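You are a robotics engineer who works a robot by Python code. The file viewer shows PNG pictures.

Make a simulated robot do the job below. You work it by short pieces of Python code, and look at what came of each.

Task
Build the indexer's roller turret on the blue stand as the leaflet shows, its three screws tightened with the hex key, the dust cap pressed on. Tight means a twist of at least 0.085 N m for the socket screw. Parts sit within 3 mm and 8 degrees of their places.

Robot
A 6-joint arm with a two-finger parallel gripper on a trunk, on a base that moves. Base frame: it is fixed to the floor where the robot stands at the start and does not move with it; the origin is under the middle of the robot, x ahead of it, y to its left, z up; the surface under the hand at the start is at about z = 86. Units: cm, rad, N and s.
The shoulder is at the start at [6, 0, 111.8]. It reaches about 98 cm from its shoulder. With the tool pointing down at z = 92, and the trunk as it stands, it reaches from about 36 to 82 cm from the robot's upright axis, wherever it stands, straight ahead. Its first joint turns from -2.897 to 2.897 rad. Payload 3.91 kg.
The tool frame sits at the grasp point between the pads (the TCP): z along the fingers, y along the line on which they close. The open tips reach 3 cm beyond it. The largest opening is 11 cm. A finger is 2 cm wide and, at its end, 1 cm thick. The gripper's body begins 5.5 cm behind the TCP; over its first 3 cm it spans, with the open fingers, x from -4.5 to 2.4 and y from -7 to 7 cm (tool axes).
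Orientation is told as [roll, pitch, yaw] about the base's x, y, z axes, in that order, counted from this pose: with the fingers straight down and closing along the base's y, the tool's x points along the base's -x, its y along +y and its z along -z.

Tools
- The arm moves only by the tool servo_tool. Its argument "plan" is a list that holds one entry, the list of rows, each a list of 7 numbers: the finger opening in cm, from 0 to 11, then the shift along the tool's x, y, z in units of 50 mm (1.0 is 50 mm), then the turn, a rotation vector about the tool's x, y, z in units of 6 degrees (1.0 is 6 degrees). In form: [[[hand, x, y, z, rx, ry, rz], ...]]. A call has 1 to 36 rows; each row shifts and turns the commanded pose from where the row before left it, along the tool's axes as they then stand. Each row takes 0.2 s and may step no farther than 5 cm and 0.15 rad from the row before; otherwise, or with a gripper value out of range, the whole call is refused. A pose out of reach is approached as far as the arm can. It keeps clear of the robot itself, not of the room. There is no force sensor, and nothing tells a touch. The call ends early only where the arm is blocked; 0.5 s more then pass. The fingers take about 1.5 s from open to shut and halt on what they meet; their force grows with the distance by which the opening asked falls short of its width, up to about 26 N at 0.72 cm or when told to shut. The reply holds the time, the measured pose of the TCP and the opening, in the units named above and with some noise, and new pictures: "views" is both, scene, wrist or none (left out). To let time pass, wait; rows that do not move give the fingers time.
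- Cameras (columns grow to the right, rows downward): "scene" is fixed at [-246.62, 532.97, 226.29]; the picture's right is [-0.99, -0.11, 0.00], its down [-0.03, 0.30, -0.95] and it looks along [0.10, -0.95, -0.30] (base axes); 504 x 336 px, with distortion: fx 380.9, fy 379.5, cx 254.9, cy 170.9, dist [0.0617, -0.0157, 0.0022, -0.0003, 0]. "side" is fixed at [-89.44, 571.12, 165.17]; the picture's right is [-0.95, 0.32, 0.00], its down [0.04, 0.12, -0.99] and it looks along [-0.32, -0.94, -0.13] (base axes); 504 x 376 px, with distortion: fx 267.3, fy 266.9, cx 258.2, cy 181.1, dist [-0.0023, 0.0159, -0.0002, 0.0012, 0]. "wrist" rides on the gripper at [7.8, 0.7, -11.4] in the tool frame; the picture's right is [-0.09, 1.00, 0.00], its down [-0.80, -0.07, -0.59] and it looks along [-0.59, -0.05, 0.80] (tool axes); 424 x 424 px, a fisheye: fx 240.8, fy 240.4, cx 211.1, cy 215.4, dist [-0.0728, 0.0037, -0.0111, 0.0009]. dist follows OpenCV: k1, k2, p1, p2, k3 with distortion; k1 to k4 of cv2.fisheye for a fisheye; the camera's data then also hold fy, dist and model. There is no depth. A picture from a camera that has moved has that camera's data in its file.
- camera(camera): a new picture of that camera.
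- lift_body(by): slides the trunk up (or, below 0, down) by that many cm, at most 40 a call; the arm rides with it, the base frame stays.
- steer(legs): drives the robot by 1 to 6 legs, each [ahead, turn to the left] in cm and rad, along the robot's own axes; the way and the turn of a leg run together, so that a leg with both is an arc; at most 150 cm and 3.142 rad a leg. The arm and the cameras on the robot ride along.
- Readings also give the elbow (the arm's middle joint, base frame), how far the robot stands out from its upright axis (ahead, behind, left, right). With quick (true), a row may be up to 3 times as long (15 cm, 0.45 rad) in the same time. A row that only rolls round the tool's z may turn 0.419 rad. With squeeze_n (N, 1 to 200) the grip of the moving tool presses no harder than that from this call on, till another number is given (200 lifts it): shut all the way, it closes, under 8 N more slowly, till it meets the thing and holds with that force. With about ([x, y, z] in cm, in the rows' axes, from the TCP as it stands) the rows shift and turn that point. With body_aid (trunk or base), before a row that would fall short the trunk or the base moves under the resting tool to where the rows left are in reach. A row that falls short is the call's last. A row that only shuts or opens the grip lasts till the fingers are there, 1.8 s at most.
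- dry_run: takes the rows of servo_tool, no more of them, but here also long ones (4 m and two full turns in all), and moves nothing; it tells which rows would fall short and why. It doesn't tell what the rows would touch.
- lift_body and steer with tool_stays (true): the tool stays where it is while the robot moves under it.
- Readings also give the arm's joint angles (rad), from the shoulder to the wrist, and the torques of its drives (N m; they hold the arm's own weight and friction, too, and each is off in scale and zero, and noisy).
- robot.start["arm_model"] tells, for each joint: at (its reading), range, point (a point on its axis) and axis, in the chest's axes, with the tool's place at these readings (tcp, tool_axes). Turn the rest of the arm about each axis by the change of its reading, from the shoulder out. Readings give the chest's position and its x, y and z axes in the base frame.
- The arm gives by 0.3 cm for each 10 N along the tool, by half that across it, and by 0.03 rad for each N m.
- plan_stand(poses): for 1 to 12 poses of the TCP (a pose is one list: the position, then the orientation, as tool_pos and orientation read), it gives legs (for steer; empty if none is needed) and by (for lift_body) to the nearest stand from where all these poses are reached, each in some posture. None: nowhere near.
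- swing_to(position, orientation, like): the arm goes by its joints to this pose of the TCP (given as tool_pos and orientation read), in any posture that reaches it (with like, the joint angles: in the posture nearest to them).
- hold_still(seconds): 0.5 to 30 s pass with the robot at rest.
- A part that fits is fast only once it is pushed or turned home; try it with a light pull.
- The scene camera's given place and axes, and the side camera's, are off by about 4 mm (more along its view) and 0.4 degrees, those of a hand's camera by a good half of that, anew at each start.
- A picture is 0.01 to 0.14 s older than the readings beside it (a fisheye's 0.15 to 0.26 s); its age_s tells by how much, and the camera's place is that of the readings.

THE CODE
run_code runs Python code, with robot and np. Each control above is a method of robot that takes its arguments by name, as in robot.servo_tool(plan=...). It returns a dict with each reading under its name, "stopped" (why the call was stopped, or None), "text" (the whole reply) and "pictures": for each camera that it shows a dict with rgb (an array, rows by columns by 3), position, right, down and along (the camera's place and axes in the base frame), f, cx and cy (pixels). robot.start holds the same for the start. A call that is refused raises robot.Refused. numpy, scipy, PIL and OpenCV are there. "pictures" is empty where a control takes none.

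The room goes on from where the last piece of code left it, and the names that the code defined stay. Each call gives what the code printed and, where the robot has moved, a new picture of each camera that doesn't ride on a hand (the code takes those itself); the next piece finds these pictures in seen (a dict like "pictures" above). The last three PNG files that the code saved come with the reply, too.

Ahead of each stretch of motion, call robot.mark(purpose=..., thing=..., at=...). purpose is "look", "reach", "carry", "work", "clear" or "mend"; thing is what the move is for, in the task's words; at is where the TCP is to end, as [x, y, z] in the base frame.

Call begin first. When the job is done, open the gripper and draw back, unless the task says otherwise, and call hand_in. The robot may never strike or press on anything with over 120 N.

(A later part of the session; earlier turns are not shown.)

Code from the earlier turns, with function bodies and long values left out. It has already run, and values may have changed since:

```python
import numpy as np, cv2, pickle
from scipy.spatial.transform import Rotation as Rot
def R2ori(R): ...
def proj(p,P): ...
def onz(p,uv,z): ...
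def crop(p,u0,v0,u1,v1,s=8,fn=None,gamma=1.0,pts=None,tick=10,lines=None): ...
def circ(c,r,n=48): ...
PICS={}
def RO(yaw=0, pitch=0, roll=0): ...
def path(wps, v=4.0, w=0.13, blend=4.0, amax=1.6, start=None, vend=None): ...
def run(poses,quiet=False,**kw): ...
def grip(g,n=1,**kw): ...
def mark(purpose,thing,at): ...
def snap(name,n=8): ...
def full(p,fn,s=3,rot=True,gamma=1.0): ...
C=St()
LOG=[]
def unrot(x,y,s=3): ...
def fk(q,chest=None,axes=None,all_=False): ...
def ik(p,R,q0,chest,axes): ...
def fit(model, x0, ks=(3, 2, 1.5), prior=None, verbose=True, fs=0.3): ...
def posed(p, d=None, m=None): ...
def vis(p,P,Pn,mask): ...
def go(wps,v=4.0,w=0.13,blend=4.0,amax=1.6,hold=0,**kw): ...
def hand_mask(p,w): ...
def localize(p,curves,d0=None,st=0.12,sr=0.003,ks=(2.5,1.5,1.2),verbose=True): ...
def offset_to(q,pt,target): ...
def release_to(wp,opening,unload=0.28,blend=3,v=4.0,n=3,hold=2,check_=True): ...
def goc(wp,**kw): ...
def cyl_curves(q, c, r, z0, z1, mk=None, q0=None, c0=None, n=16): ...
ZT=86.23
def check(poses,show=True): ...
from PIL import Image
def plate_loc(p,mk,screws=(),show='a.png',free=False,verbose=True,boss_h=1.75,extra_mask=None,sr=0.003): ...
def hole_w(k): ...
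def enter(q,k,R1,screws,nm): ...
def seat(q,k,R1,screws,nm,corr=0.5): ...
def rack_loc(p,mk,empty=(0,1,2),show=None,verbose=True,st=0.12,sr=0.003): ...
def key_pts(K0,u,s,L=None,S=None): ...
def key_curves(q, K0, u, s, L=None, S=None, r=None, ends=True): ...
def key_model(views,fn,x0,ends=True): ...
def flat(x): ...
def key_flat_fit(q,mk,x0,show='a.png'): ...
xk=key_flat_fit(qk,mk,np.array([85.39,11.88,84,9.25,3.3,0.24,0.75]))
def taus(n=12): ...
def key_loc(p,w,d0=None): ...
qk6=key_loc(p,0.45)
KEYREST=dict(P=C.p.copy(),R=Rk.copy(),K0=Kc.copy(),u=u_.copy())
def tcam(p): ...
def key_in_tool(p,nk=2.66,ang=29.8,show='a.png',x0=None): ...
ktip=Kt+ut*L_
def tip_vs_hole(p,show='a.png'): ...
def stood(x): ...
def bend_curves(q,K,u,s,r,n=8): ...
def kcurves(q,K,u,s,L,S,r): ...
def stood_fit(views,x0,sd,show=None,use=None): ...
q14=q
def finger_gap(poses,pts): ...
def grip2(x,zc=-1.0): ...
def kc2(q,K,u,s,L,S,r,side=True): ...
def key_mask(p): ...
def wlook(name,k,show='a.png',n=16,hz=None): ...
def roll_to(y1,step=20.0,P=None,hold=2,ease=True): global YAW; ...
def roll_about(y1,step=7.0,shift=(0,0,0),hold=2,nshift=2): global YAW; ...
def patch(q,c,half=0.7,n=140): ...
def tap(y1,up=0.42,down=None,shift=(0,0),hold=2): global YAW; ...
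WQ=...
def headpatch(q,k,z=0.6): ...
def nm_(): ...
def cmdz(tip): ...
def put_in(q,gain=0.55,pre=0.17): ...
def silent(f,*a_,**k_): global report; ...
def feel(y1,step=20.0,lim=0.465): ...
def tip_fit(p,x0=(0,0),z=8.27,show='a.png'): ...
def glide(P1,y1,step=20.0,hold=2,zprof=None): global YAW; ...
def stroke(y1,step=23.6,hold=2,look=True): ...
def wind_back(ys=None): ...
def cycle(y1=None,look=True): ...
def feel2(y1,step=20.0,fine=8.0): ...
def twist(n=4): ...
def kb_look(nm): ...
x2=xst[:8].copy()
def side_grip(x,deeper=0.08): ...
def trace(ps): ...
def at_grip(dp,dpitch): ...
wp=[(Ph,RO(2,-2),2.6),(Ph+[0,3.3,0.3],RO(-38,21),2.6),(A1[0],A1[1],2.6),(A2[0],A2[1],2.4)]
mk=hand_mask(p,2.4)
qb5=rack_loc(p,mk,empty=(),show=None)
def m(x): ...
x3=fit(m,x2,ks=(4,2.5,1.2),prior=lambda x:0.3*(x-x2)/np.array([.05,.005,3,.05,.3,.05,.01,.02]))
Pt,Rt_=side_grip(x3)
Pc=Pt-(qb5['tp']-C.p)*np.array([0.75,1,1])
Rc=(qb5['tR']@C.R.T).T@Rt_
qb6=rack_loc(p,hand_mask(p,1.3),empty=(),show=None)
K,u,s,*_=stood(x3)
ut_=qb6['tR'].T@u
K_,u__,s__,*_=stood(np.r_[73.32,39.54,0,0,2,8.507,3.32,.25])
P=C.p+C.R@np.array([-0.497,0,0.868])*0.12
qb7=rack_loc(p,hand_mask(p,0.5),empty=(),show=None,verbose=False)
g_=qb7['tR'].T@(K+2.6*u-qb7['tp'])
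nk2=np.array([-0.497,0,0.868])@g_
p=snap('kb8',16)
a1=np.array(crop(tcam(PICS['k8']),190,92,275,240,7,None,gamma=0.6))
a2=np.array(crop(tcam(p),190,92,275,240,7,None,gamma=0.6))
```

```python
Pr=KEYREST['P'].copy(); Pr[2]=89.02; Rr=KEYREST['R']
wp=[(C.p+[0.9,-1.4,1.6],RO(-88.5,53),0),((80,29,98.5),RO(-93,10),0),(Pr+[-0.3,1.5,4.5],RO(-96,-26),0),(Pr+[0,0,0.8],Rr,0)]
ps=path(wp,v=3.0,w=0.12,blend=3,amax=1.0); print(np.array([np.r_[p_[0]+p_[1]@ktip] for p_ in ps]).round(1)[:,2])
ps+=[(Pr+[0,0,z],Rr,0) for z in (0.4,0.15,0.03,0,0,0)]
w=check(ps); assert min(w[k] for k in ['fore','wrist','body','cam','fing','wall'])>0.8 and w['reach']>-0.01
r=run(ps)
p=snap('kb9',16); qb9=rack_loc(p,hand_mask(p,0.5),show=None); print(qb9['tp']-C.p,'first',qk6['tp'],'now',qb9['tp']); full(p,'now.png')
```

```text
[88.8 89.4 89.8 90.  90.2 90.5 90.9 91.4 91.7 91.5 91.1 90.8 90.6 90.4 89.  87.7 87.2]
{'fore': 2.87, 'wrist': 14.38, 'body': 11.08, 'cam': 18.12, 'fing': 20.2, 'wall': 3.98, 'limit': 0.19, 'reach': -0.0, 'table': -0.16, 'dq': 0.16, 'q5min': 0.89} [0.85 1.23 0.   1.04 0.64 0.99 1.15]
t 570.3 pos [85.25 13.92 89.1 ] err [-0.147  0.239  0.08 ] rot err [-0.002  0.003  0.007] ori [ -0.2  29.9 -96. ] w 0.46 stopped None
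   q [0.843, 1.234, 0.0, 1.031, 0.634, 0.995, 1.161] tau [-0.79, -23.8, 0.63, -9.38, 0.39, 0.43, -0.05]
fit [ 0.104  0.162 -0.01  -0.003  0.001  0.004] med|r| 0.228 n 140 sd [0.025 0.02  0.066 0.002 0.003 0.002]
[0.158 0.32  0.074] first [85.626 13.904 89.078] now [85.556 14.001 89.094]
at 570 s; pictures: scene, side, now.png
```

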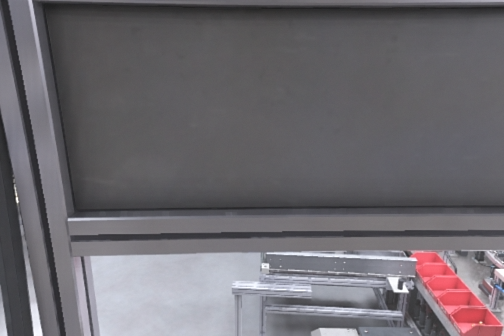

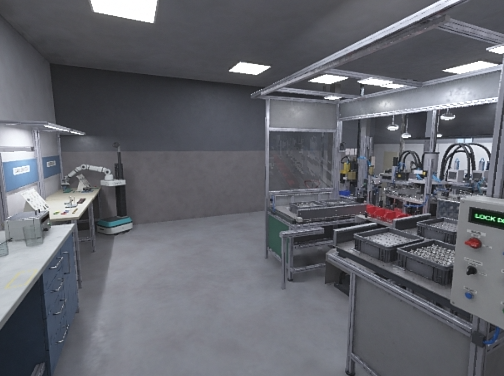

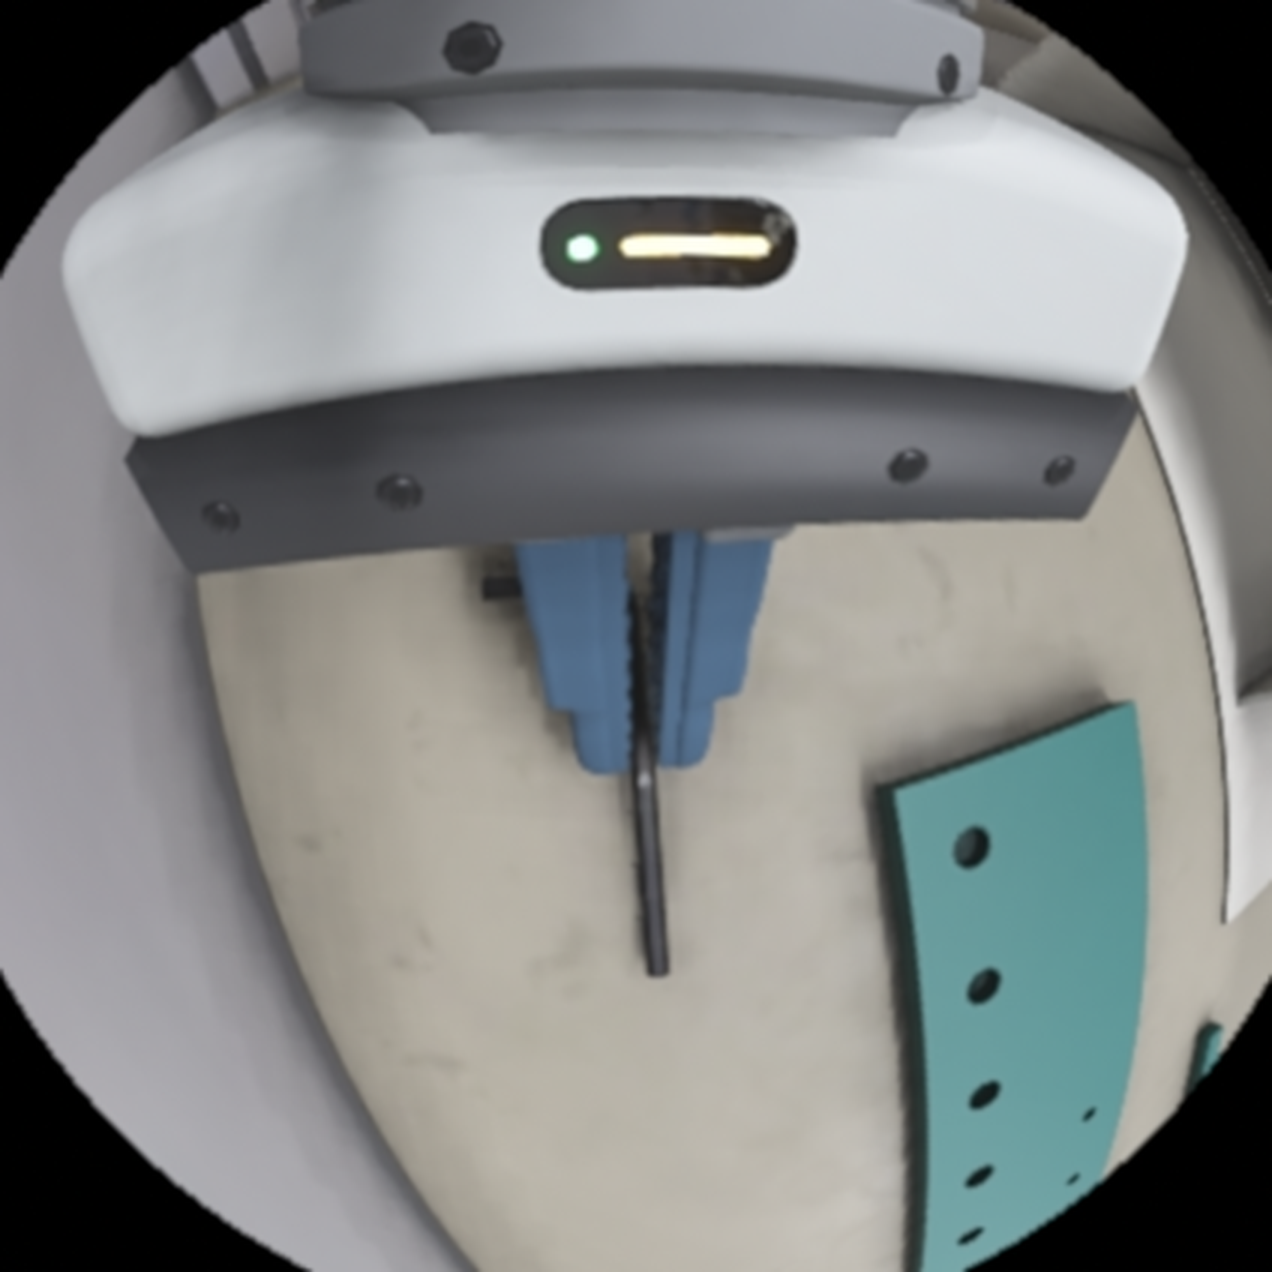

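```python
capc=np.array([45.8,-18.3,87.2])
for nm,p_ in PICS.items():
    try: q_=posed(p_)
    except: continue
    uv=proj(q_,capc[None])[0]
    if vis(q_,capc[None],None,hand_mask(p_,3)).all():
        u_,v_=int(uv[0]),int(uv[1]); c_=q_['rgb'][max(v_-3,0):v_+4,max(u_-3,0):u_+4].reshape(-1,3).mean(0)
        if c_[0]>1.3*c_[1]: print(nm,uv.round(0),round(np.linalg.norm(q_['position']-capc),1),q_['position'].round(0))
full(PICS['ring1'],'a.png'); full(PICS['s0'],'b.png')
for yaw in (-60,-72,-84):
    Rc_=RO(yaw,0); Pc_=np.array([45.7,-18.4,89.6])
    wp=[(C.p+[-0.5,0,5],RO(-96,-24),2),((77,10,112),RO(-90,-5),3),((68,6,119.5),RO(-85,0),4),((56,-4,119),RO(yaw,0),4.5),((46,-15,104),Rc_,4.5),(Pc_+[0,0,4],Rc_,4.5),(Pc_,Rc_,4.5)]
    ps=path(wp,v=4.5,blend=6); print(yaw,len(ps),end=' '); check(ps)
```

```text
s0 [210. 109.] 38.9 [ 39. -18. 125.]
ring1 [ 42. 195.] 32.6 [ 33.   3. 108.]
ring2 [ 15. 230.] 28.4 [ 33.   3. 101.]
ring3 [ 15. 230.] 28.4 [ 33.   3. 101.]
sc2d [ 18. 286.] 67.2 [ 36.  44. 109.]
sc2e [ 17. 288.] 66.8 [ 36.  44. 108.]
sc2f [ 16. 289.] 66.7 [ 36.  44. 108.]
w7 [ 35. 283.] 69.6 [ 40.  46. 114.]
w32 [ 32. 282.] 69.3 [ 40.  46. 113.]
w33 [ 14. 262.] 68.9 [ 40.  45. 114.]
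kt1 [ 16. 260.] 69.6 [ 40.  45. 115.]
w55 [418. 240.] 64.9 [ 51.  40. 115.]
w56 [419. 242.] 64.6 [ 51.  40. 114.]
w57 [420. 242.] 64.6 [ 51.  40. 114.]
-60 23 {'fore': 3.67, 'wrist': 5.49, 'body': 3.4, 'cam': 10.46, 'fing': 1.72, 'wall': 0.97, 'limit': 0.38, 'reach': -0.0, 'table': 0.54, 'dq': 0.2, 'q5min': 0.28} [1.51 0.75 0.   2.12 0.   0.28 0.25]
-72 23 {'fore': 3.67, 'wrist': 5.49, 'body': 2.56, 'cam': 9.19, 'fing': 1.46, 'wall': 2.08, 'limit': 0.38, 'reach': -0.0, 'table': 0.54, 'dq': 0.14, 'q5min': 0.28} [1.51 0.75 0.   2.12 0.   0.28 0.46]
-84 23 {'fore': 3.67, 'wrist': 5.49, 'body': 1.96, 'cam': 7.87, 'fing': 1.64, 'wall': 3.11, 'limit': 0.38, 'reach': -0.0, 'table': 0.54, 'dq': 0.11, 'q5min': 0.28} [1.51 0.75 0.   2.12 0.   0.28 0.67]
at 570 s; pictures: a.png, b.png
```

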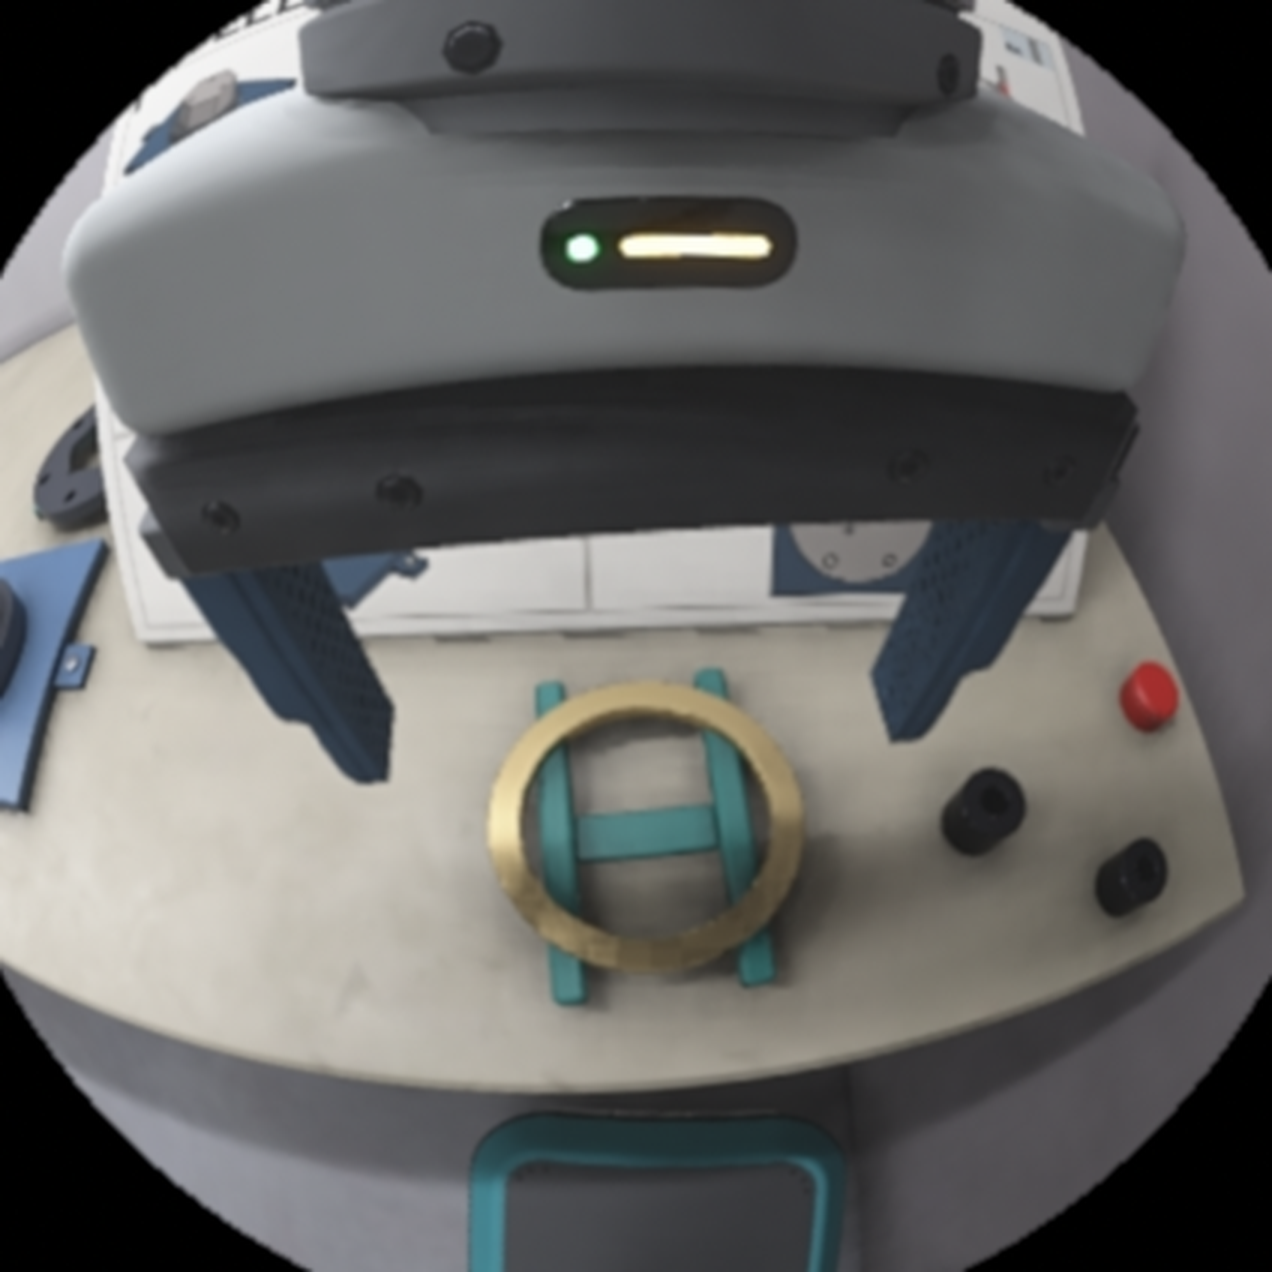

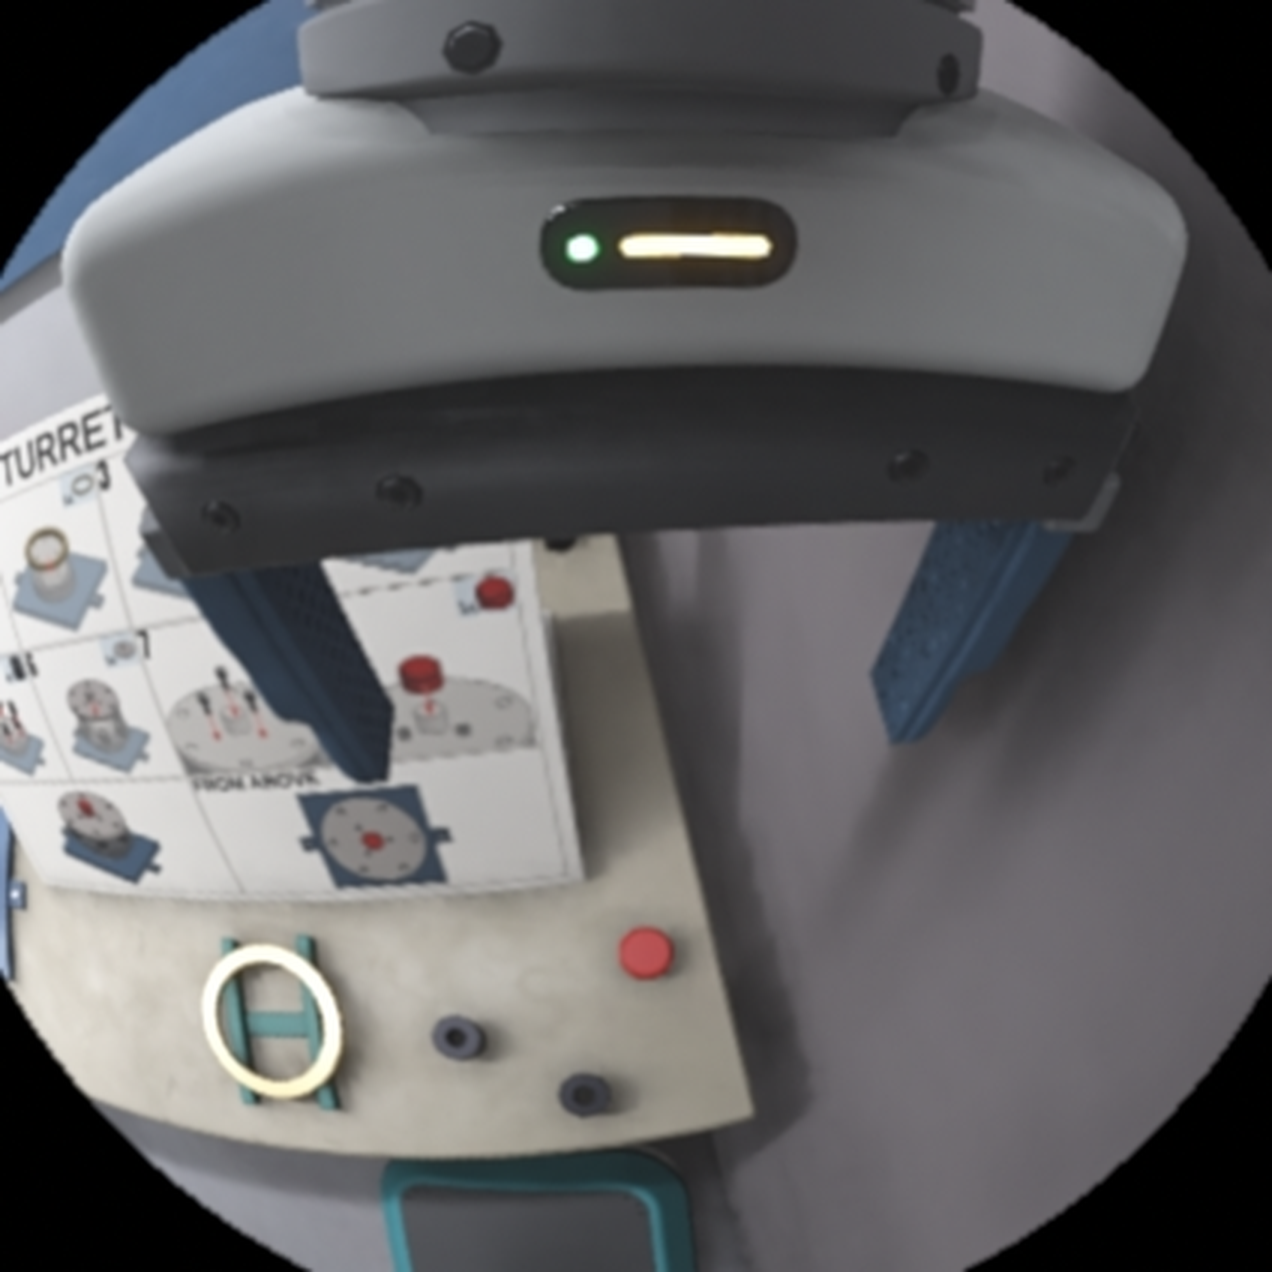

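```python
sd_=robot.camera(camera='side')['pictures']['side']
def pin_proj(p,X):
    d=np.array(X)-np.array(p['position']); x=d@np.array(p['right']); y=d@np.array(p['down']); z=d@np.array(p['along'])
    return np.c_[p['cx']+p['f']*x/z,p['cy']+p['f']*y/z]
Rc_=RO(-80,0); Pc_=np.array([45.7,-18.4,89.6])
wp=[(C.p+[-0.5,0,5],RO(-96,-24),2),((78,11,111),RO(-90,-5),3),((69,7,120.5),RO(-85,0),4),((56,-3,120),Rc_,4.5),((45,-14,106),Rc_,4.5),(Pc_+[0,0,4.5],Rc_,4.5)]
ps=path(wp,v=4.5,blend=6); check(ps); print(len(ps))
q_=LOG[-1]['q'].copy(); W=[];E=[]
for P,R,g in ps:
    q_,e,m_=ik(np.array(P,float),R,q_,LOG[-1]['chest'],LOG[-1]['axes']); _,_,pts=fk(q_,LOG[-1]['chest'],LOG[-1]['axes'],True); W.append(pts[5]); E.append(pts[3])
print(np.array(W)[:,2].max(),np.array(E)[:,2].max(), np.array(E)[-1], 'elbow-wall',min(((np.array(E)[:,1]+31.3-0.108*np.array(E)[:,0]))))
im=cv2.resize(sd_['rgb'][105:245,0:150],None,fx=8,fy=8,interpolation=cv2.INTER_CUBIC)
for X,col in ((W,(255,0,255)),(E,(255,255,0))):
    for a_ in pin_proj(sd_,X): cv2.circle(im,(int((a_[0]+.5)*8),int((a_[1]-105+.5)*8)),3,col,-1)
Image.fromarray(im).save('a.png')
```

```text
{'fore': 3.71, 'wrist': 7.66, 'body': 4.35, 'cam': 10.53, 'fing': 3.52, 'wall': 2.96, 'limit': 0.36, 'reach': -0.0, 'table': 0.91, 'dq': 0.11, 'q5min': 0.37} [1.51 0.64 0.   2.13 0.   0.37 0.6 ]
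22
140.8007442199639 156.70188279666587 [ 33.975  -6.357 147.792] elbow-wall 21.273639537668156
at 570 s; pictures: a.png
```

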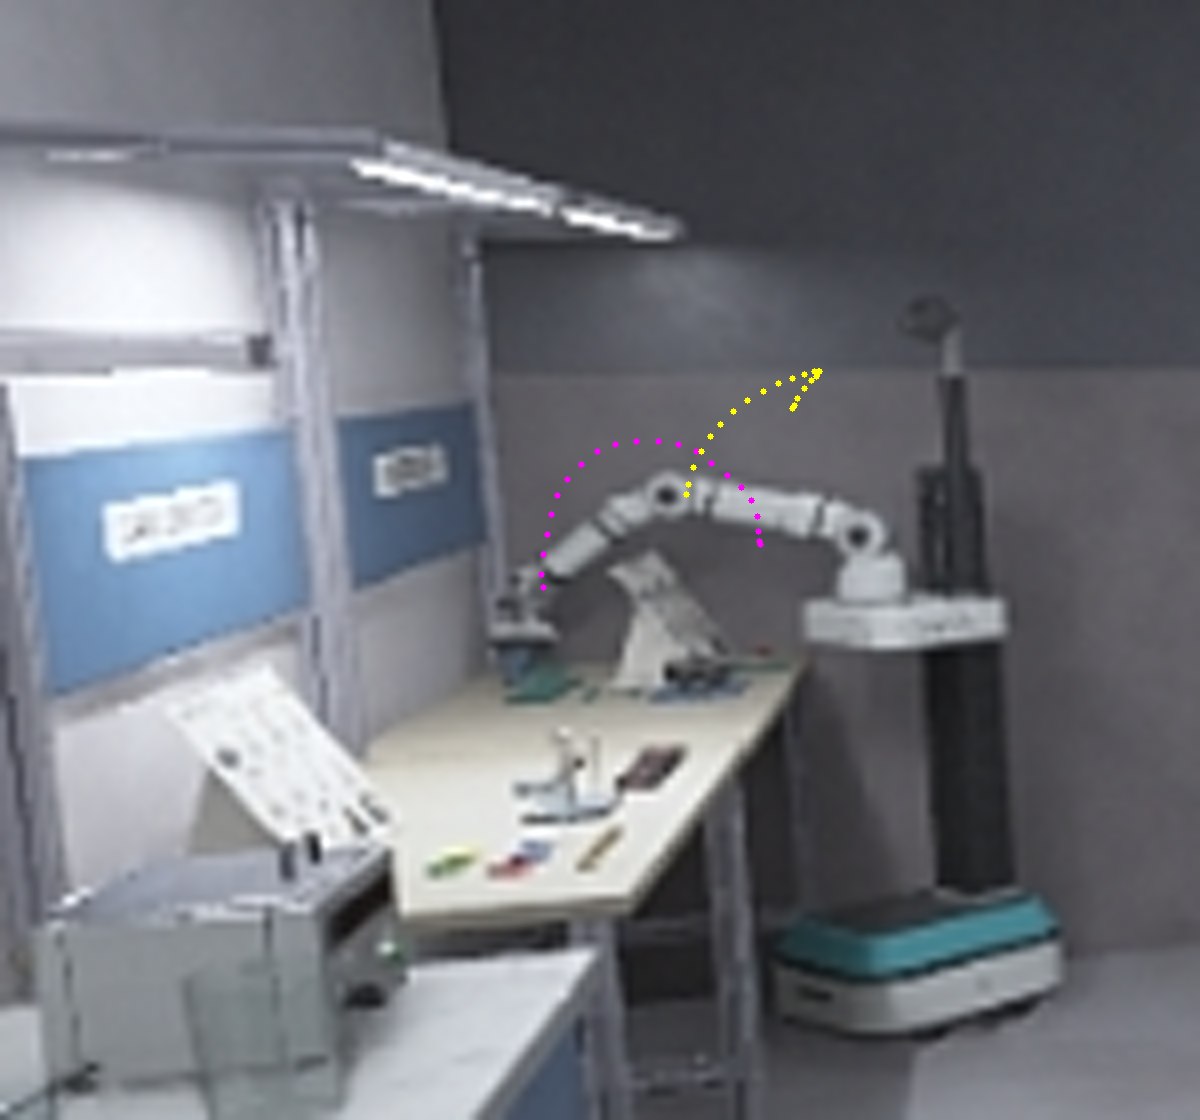

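```python
mark('clear','hex key',C.p+[0,0,5])
P=C.p.copy(); R_=C.R.copy()
r=run([(P+[0,0,z],R_,g) for z,g in ((0,1.0),(0.05,1.5),(0.3,1.8),(0.9,1.8),(1.3,1.8),(1.3,1.8),(1.3,1.8))])
p=snap('kb10',8); mk=hand_mask(p,1.8); q=rack_loc(p,mk,show=None,verbose=False)
x_=key_flat_fit(q,mk,xk.copy()); print('first',xk.round(2),'now',x_.round(2))
```

```text
t 572.3 pos [85.41 14.05 90.36] err [0.013 0.369 0.04 ] rot err [-0.005  0.001  0.005] ori [ -0.1  29.7 -96. ] w 1.78 stopped None
   q [0.843, 1.213, 0.0, 1.04, 0.627, 1.005, 1.169] tau [-0.77, -23.23, 0.86, -9.65, 0.38, 0.32, -0.05]
fit [85.268 11.921 83.91   9.191  3.3    0.268  0.858] med|r| 0.112 n 83 sd [ 0.012  0.029  0.108  0.033 15.     0.004  0.069]
first [85.4  11.86 83.88  9.08  3.3   0.27  0.78] now [85.27 11.92 83.91  9.19  3.3   0.27  0.86]
at 572 s; pictures: scene, side, a.png
```

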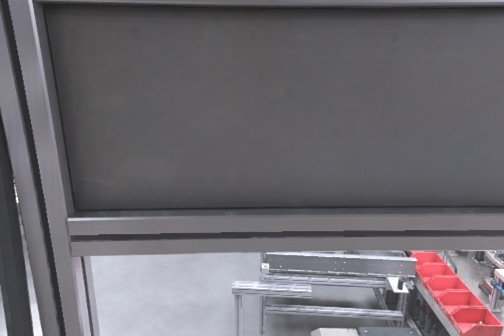

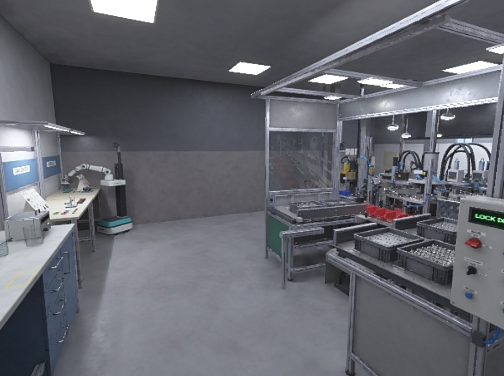

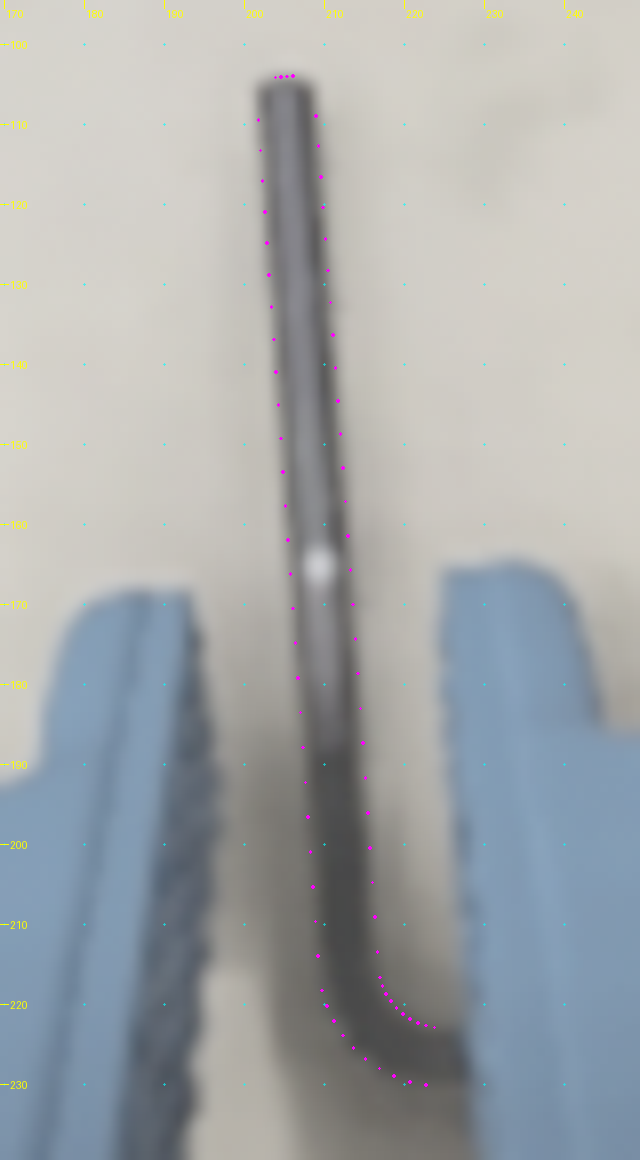

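```python
wp=[(C.p+[-0.6,0,4],RO(-96,-24),2),((78,11,111),RO(-90,-5),3),((69,7,120.8),RO(-85,0),4),((56,-3,120.3),Rc_,4.2),((45,-14,106),Rc_,4.2),(Pc_+[0,0.3,4.6],Rc_,4.2)]
mark('reach','dust cap',Pc_)
r=goc(wp,v=4.5,blend=6,hold=3)
p=snap('cap1',16); full(p,'now.png')
```

```text
{'fore': 4.59, 'wrist': 7.64, 'body': 4.38, 'cam': 10.56, 'fing': 3.6, 'wall': 3.26, 'limit': 0.35, 'reach': -0.0, 'table': 2.18, 'dq': 0.1, 'q5min': 0.37} [1.51 0.64 0.   2.14 0.   0.37 0.6 ]
t 577.4 pos [ 45.63 -17.87  94.26] err [-0.07  0.23  0.06] rot err [0.002 0.001 0.002] ori [ -0.1   0.1 -79.9] w 4.26 stopped None
   q [1.503, 0.635, 0.0, 2.14, 0.002, 0.368, 0.602] tau [-1.37, -15.62, 0.17, -5.2, -0.07, 0.09, 0.08]
at 577 s; pictures: scene, side, now.png
```

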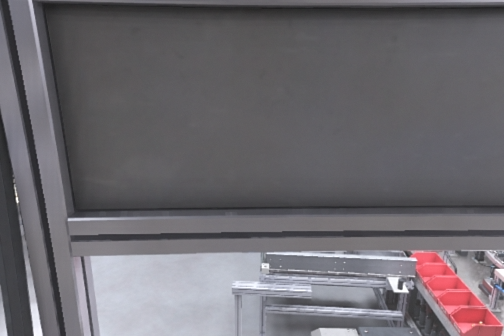

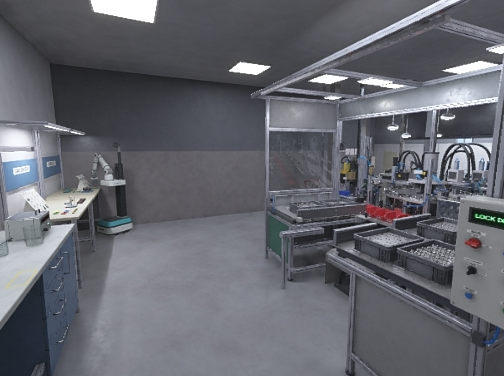

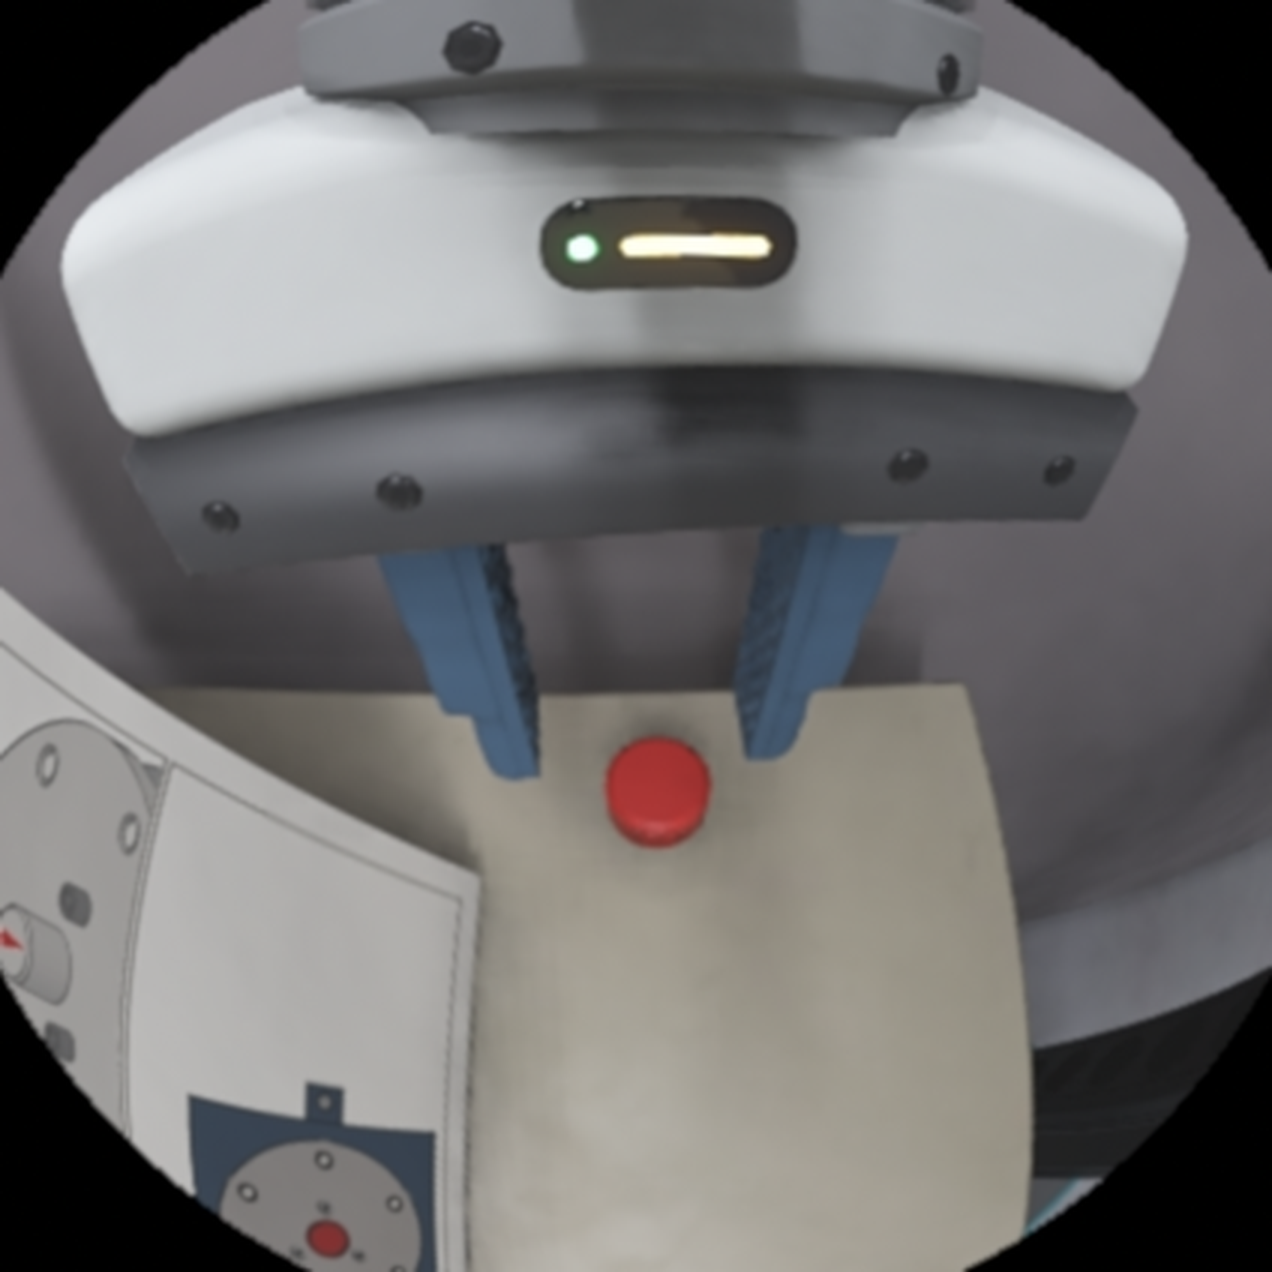

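```python
qc1=posed(PICS['cap1']); mk=hand_mask(PICS['cap1'],4.2)
RW=dict(wts=(0,1,0),thr=4)
c0=onz(qc1,np.array([[unrot(657,782)[0],unrot(657,782)[1]]]),87.8); c0=np.array(c0).ravel(); print(c0)
def cap_model(views,x0,z0=None):
    def m(x):
        out=[]
        for q_ in views: out+=[(q_,A,B,RW) for A,B in cyl_curves(q_,x,x[2],ZT if z0 is None else z0,x[3],c0=x0)]
        return out
    return m
x0=np.array([c0[0],c0[1],1.38,87.8]); m=cap_model([qc1],x0); xc=fit(m,x0,ks=(4,2.5,1.5))
crop(qc1,175,130,235,190,16,'a.png',gamma=0.7,pts=np.r_[circ([xc[0],xc[1],ZT],xc[2]),circ([xc[0],xc[1],xc[3]],xc[2])])
ims=[]
for nm,q_ in [('w4',WQ['w4']),('w7',WQ['w7']),('w8',WQ['w8']),('w9b',WQ['w9b']),('w3',WQ['w3'])]:
    c_=q_['c']; uv=proj(q_,(c_+[0,0,0.8])[None])[0]; u,v=int(uv[0]),int(uv[1])
    ims.append(np.array(crop(q_,u-18,v-20,u+18,v+20,8,None,gamma=0.8,pts=np.r_[circ(c_,1.1)[::3],circ(c_+[0,0,1.5],1.1)[::3]])))
Image.fromarray(np.hstack(ims)).save('b.png')
crop(tcam(PICS['tp5']),180,150,240,215,14,'c.png',gamma=0.7,pts=np.r_[circ([0,0,3.07],1.1)[::2],circ([0,0,3.07-1.5],1.1)[::2]])
```

```text
[ 45.344 -18.537  87.8  ]
fit [ 45.307 -18.581   1.422  87.671] med|r| 0.068 n 44 sd [0.006 0.017 0.01  0.057]
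at 577 s; pictures: a.png, b.png, c.png
```

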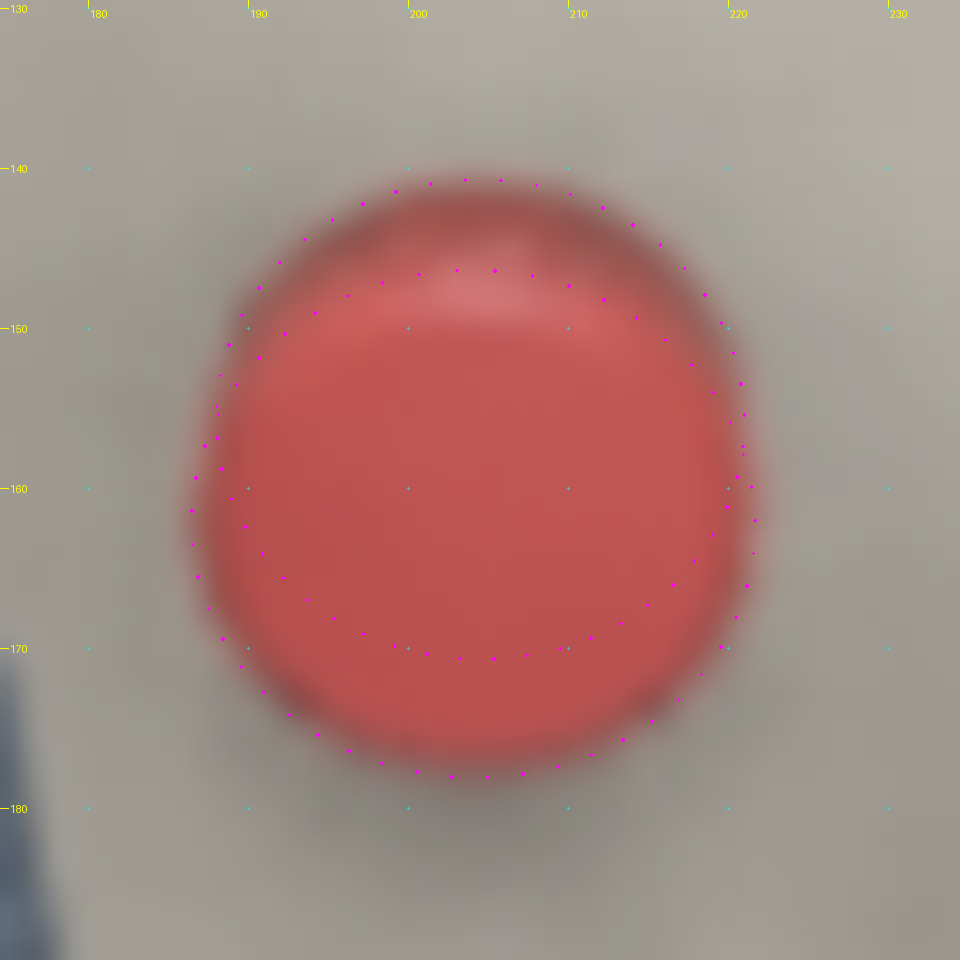

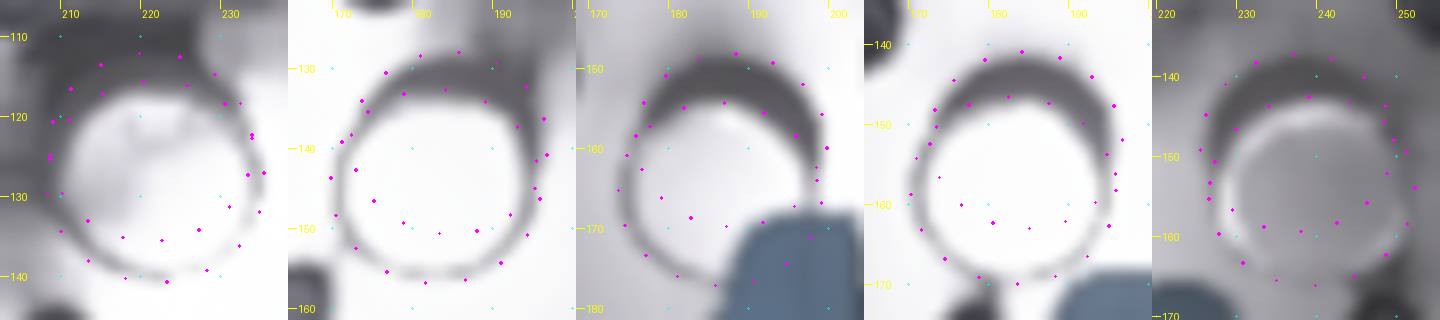

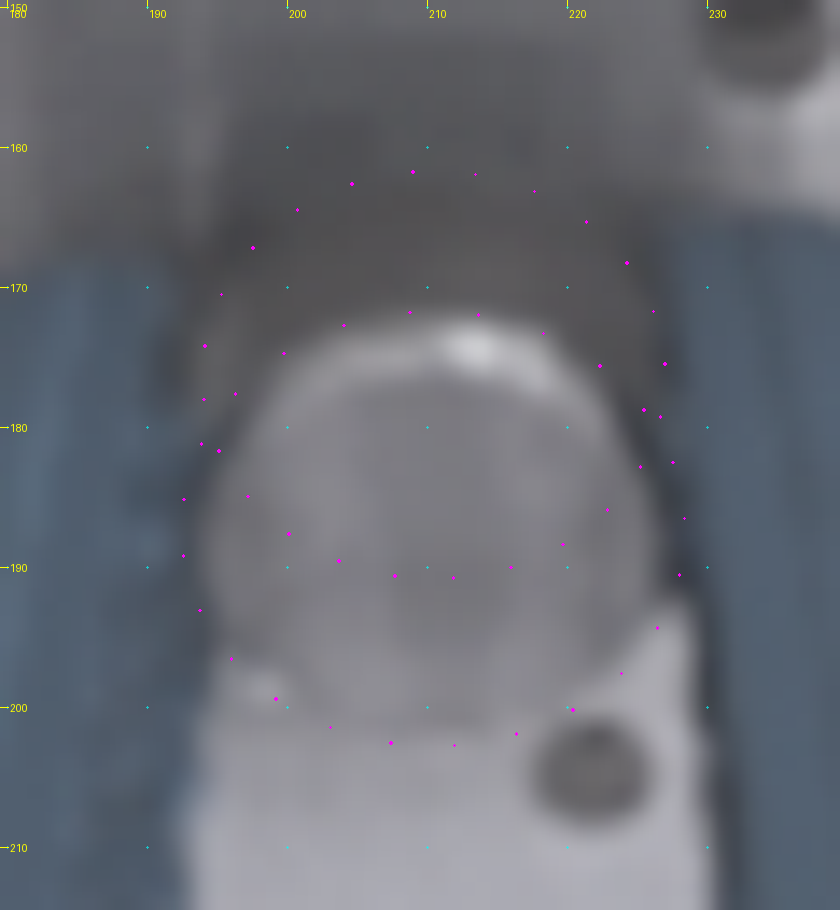

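```python
import inspect
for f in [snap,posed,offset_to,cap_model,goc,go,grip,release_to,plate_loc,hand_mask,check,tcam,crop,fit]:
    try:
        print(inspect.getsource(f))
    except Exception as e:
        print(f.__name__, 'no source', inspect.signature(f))
print(C.p, R2ori(C.R), C.g)
```

```text
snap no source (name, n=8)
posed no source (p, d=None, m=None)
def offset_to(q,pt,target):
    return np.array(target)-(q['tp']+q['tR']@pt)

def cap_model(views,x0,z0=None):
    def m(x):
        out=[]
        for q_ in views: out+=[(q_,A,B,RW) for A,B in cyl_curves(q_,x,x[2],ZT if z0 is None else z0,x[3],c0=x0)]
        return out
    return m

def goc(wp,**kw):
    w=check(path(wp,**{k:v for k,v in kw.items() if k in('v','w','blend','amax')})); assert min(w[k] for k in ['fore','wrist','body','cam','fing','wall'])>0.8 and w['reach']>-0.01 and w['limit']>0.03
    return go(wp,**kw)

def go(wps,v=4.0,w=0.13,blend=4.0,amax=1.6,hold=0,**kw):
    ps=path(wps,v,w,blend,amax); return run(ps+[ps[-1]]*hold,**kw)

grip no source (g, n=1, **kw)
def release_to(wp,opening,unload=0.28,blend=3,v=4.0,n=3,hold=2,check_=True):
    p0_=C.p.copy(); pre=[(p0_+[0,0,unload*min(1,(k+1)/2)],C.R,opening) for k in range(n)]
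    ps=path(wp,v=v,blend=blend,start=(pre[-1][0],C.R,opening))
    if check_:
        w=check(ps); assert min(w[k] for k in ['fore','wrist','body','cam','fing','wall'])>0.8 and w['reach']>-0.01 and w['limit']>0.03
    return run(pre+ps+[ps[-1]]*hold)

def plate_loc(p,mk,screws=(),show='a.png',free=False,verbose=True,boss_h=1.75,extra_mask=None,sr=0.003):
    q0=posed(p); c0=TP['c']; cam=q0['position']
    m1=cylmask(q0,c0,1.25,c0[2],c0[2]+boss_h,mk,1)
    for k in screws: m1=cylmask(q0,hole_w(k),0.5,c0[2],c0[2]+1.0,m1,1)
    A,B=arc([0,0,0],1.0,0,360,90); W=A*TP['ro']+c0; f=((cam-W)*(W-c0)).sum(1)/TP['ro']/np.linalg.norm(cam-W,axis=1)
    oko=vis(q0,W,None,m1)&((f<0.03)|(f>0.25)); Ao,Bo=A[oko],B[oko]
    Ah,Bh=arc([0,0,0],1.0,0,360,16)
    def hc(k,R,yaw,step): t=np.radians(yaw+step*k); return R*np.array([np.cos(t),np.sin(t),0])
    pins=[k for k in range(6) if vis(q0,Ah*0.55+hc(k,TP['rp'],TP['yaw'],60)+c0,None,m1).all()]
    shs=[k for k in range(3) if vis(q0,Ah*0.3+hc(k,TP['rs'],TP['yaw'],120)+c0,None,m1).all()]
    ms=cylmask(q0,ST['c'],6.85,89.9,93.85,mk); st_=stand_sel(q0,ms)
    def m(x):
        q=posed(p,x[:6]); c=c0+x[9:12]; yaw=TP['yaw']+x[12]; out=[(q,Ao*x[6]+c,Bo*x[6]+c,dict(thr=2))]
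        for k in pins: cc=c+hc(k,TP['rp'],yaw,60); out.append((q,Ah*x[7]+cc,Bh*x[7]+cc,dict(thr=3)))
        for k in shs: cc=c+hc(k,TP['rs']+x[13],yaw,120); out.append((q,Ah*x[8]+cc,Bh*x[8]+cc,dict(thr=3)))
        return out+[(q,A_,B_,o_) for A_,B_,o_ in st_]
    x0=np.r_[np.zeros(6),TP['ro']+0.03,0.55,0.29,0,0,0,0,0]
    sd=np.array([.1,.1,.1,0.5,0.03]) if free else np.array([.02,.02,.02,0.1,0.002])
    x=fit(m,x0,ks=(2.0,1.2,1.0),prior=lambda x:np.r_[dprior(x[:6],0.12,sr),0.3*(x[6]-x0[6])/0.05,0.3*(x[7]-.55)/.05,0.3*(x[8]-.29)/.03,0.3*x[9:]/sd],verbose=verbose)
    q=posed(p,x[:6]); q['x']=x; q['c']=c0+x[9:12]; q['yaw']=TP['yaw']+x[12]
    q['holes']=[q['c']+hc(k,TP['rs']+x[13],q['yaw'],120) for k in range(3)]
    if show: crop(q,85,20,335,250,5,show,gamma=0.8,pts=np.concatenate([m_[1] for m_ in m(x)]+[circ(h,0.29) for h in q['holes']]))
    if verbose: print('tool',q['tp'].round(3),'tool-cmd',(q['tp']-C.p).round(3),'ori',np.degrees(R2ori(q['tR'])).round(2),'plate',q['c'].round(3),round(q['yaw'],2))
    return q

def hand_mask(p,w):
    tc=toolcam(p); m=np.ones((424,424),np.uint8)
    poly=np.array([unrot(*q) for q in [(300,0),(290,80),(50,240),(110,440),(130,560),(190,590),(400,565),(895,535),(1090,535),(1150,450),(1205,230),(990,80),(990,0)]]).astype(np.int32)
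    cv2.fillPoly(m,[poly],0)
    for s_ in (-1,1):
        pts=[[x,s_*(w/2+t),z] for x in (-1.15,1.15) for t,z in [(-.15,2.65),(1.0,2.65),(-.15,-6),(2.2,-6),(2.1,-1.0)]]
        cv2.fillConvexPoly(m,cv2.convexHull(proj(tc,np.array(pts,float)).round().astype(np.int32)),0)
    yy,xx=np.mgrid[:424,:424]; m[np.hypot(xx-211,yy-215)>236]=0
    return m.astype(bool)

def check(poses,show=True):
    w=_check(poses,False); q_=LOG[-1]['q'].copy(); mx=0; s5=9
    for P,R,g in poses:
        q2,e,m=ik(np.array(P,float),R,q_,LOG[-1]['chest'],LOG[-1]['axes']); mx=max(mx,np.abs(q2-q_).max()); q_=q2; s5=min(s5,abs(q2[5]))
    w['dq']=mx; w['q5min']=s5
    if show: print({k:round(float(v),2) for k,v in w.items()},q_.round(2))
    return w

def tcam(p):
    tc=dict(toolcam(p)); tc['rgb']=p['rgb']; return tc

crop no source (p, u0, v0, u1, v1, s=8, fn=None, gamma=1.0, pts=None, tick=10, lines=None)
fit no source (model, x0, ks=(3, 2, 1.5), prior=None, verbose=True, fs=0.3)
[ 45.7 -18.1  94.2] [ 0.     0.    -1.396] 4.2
at 577 s; pictures: none, as the robot has not moved
```

```python
p=snap('cap2'); q=posed(p)
full(p,'a.png')
print(xc, q['tp'], np.degrees(R2ori(q['tR'])))
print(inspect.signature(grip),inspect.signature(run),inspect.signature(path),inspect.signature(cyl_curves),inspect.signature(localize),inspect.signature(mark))
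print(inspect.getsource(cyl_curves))
m=cap_model([q],xc)
x=fit(m,xc,ks=(2,1.2,1.0)); print(x)
u=proj(q,np.array([[x[0],x[1],87]]))[0]; print(u)
crop(q,int(u[0])-50,int(u[1])-50,int(u[0])+50,int(u[1])+50,8,'b.png',gamma=0.8,pts=np.concatenate([m_[1] for m_ in m(x)]))
```

```text
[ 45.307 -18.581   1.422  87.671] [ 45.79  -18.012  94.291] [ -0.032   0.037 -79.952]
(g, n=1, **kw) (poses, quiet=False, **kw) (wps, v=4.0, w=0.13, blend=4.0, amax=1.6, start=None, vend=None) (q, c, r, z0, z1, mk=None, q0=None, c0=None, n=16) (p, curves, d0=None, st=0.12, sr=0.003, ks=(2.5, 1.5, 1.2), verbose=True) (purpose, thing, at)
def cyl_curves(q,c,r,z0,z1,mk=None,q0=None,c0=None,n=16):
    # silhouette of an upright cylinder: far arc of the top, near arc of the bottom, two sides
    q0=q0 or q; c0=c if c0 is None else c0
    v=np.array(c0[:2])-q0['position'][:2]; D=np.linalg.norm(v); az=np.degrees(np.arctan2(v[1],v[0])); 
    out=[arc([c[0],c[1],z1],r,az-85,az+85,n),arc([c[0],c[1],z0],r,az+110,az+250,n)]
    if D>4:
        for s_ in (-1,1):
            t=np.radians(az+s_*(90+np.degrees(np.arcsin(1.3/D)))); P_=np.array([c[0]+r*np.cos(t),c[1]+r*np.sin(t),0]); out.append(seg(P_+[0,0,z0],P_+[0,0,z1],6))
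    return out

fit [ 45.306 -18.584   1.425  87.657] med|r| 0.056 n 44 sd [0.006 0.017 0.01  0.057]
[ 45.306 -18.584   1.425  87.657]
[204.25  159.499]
at 577 s; pictures: a.png, b.png
```

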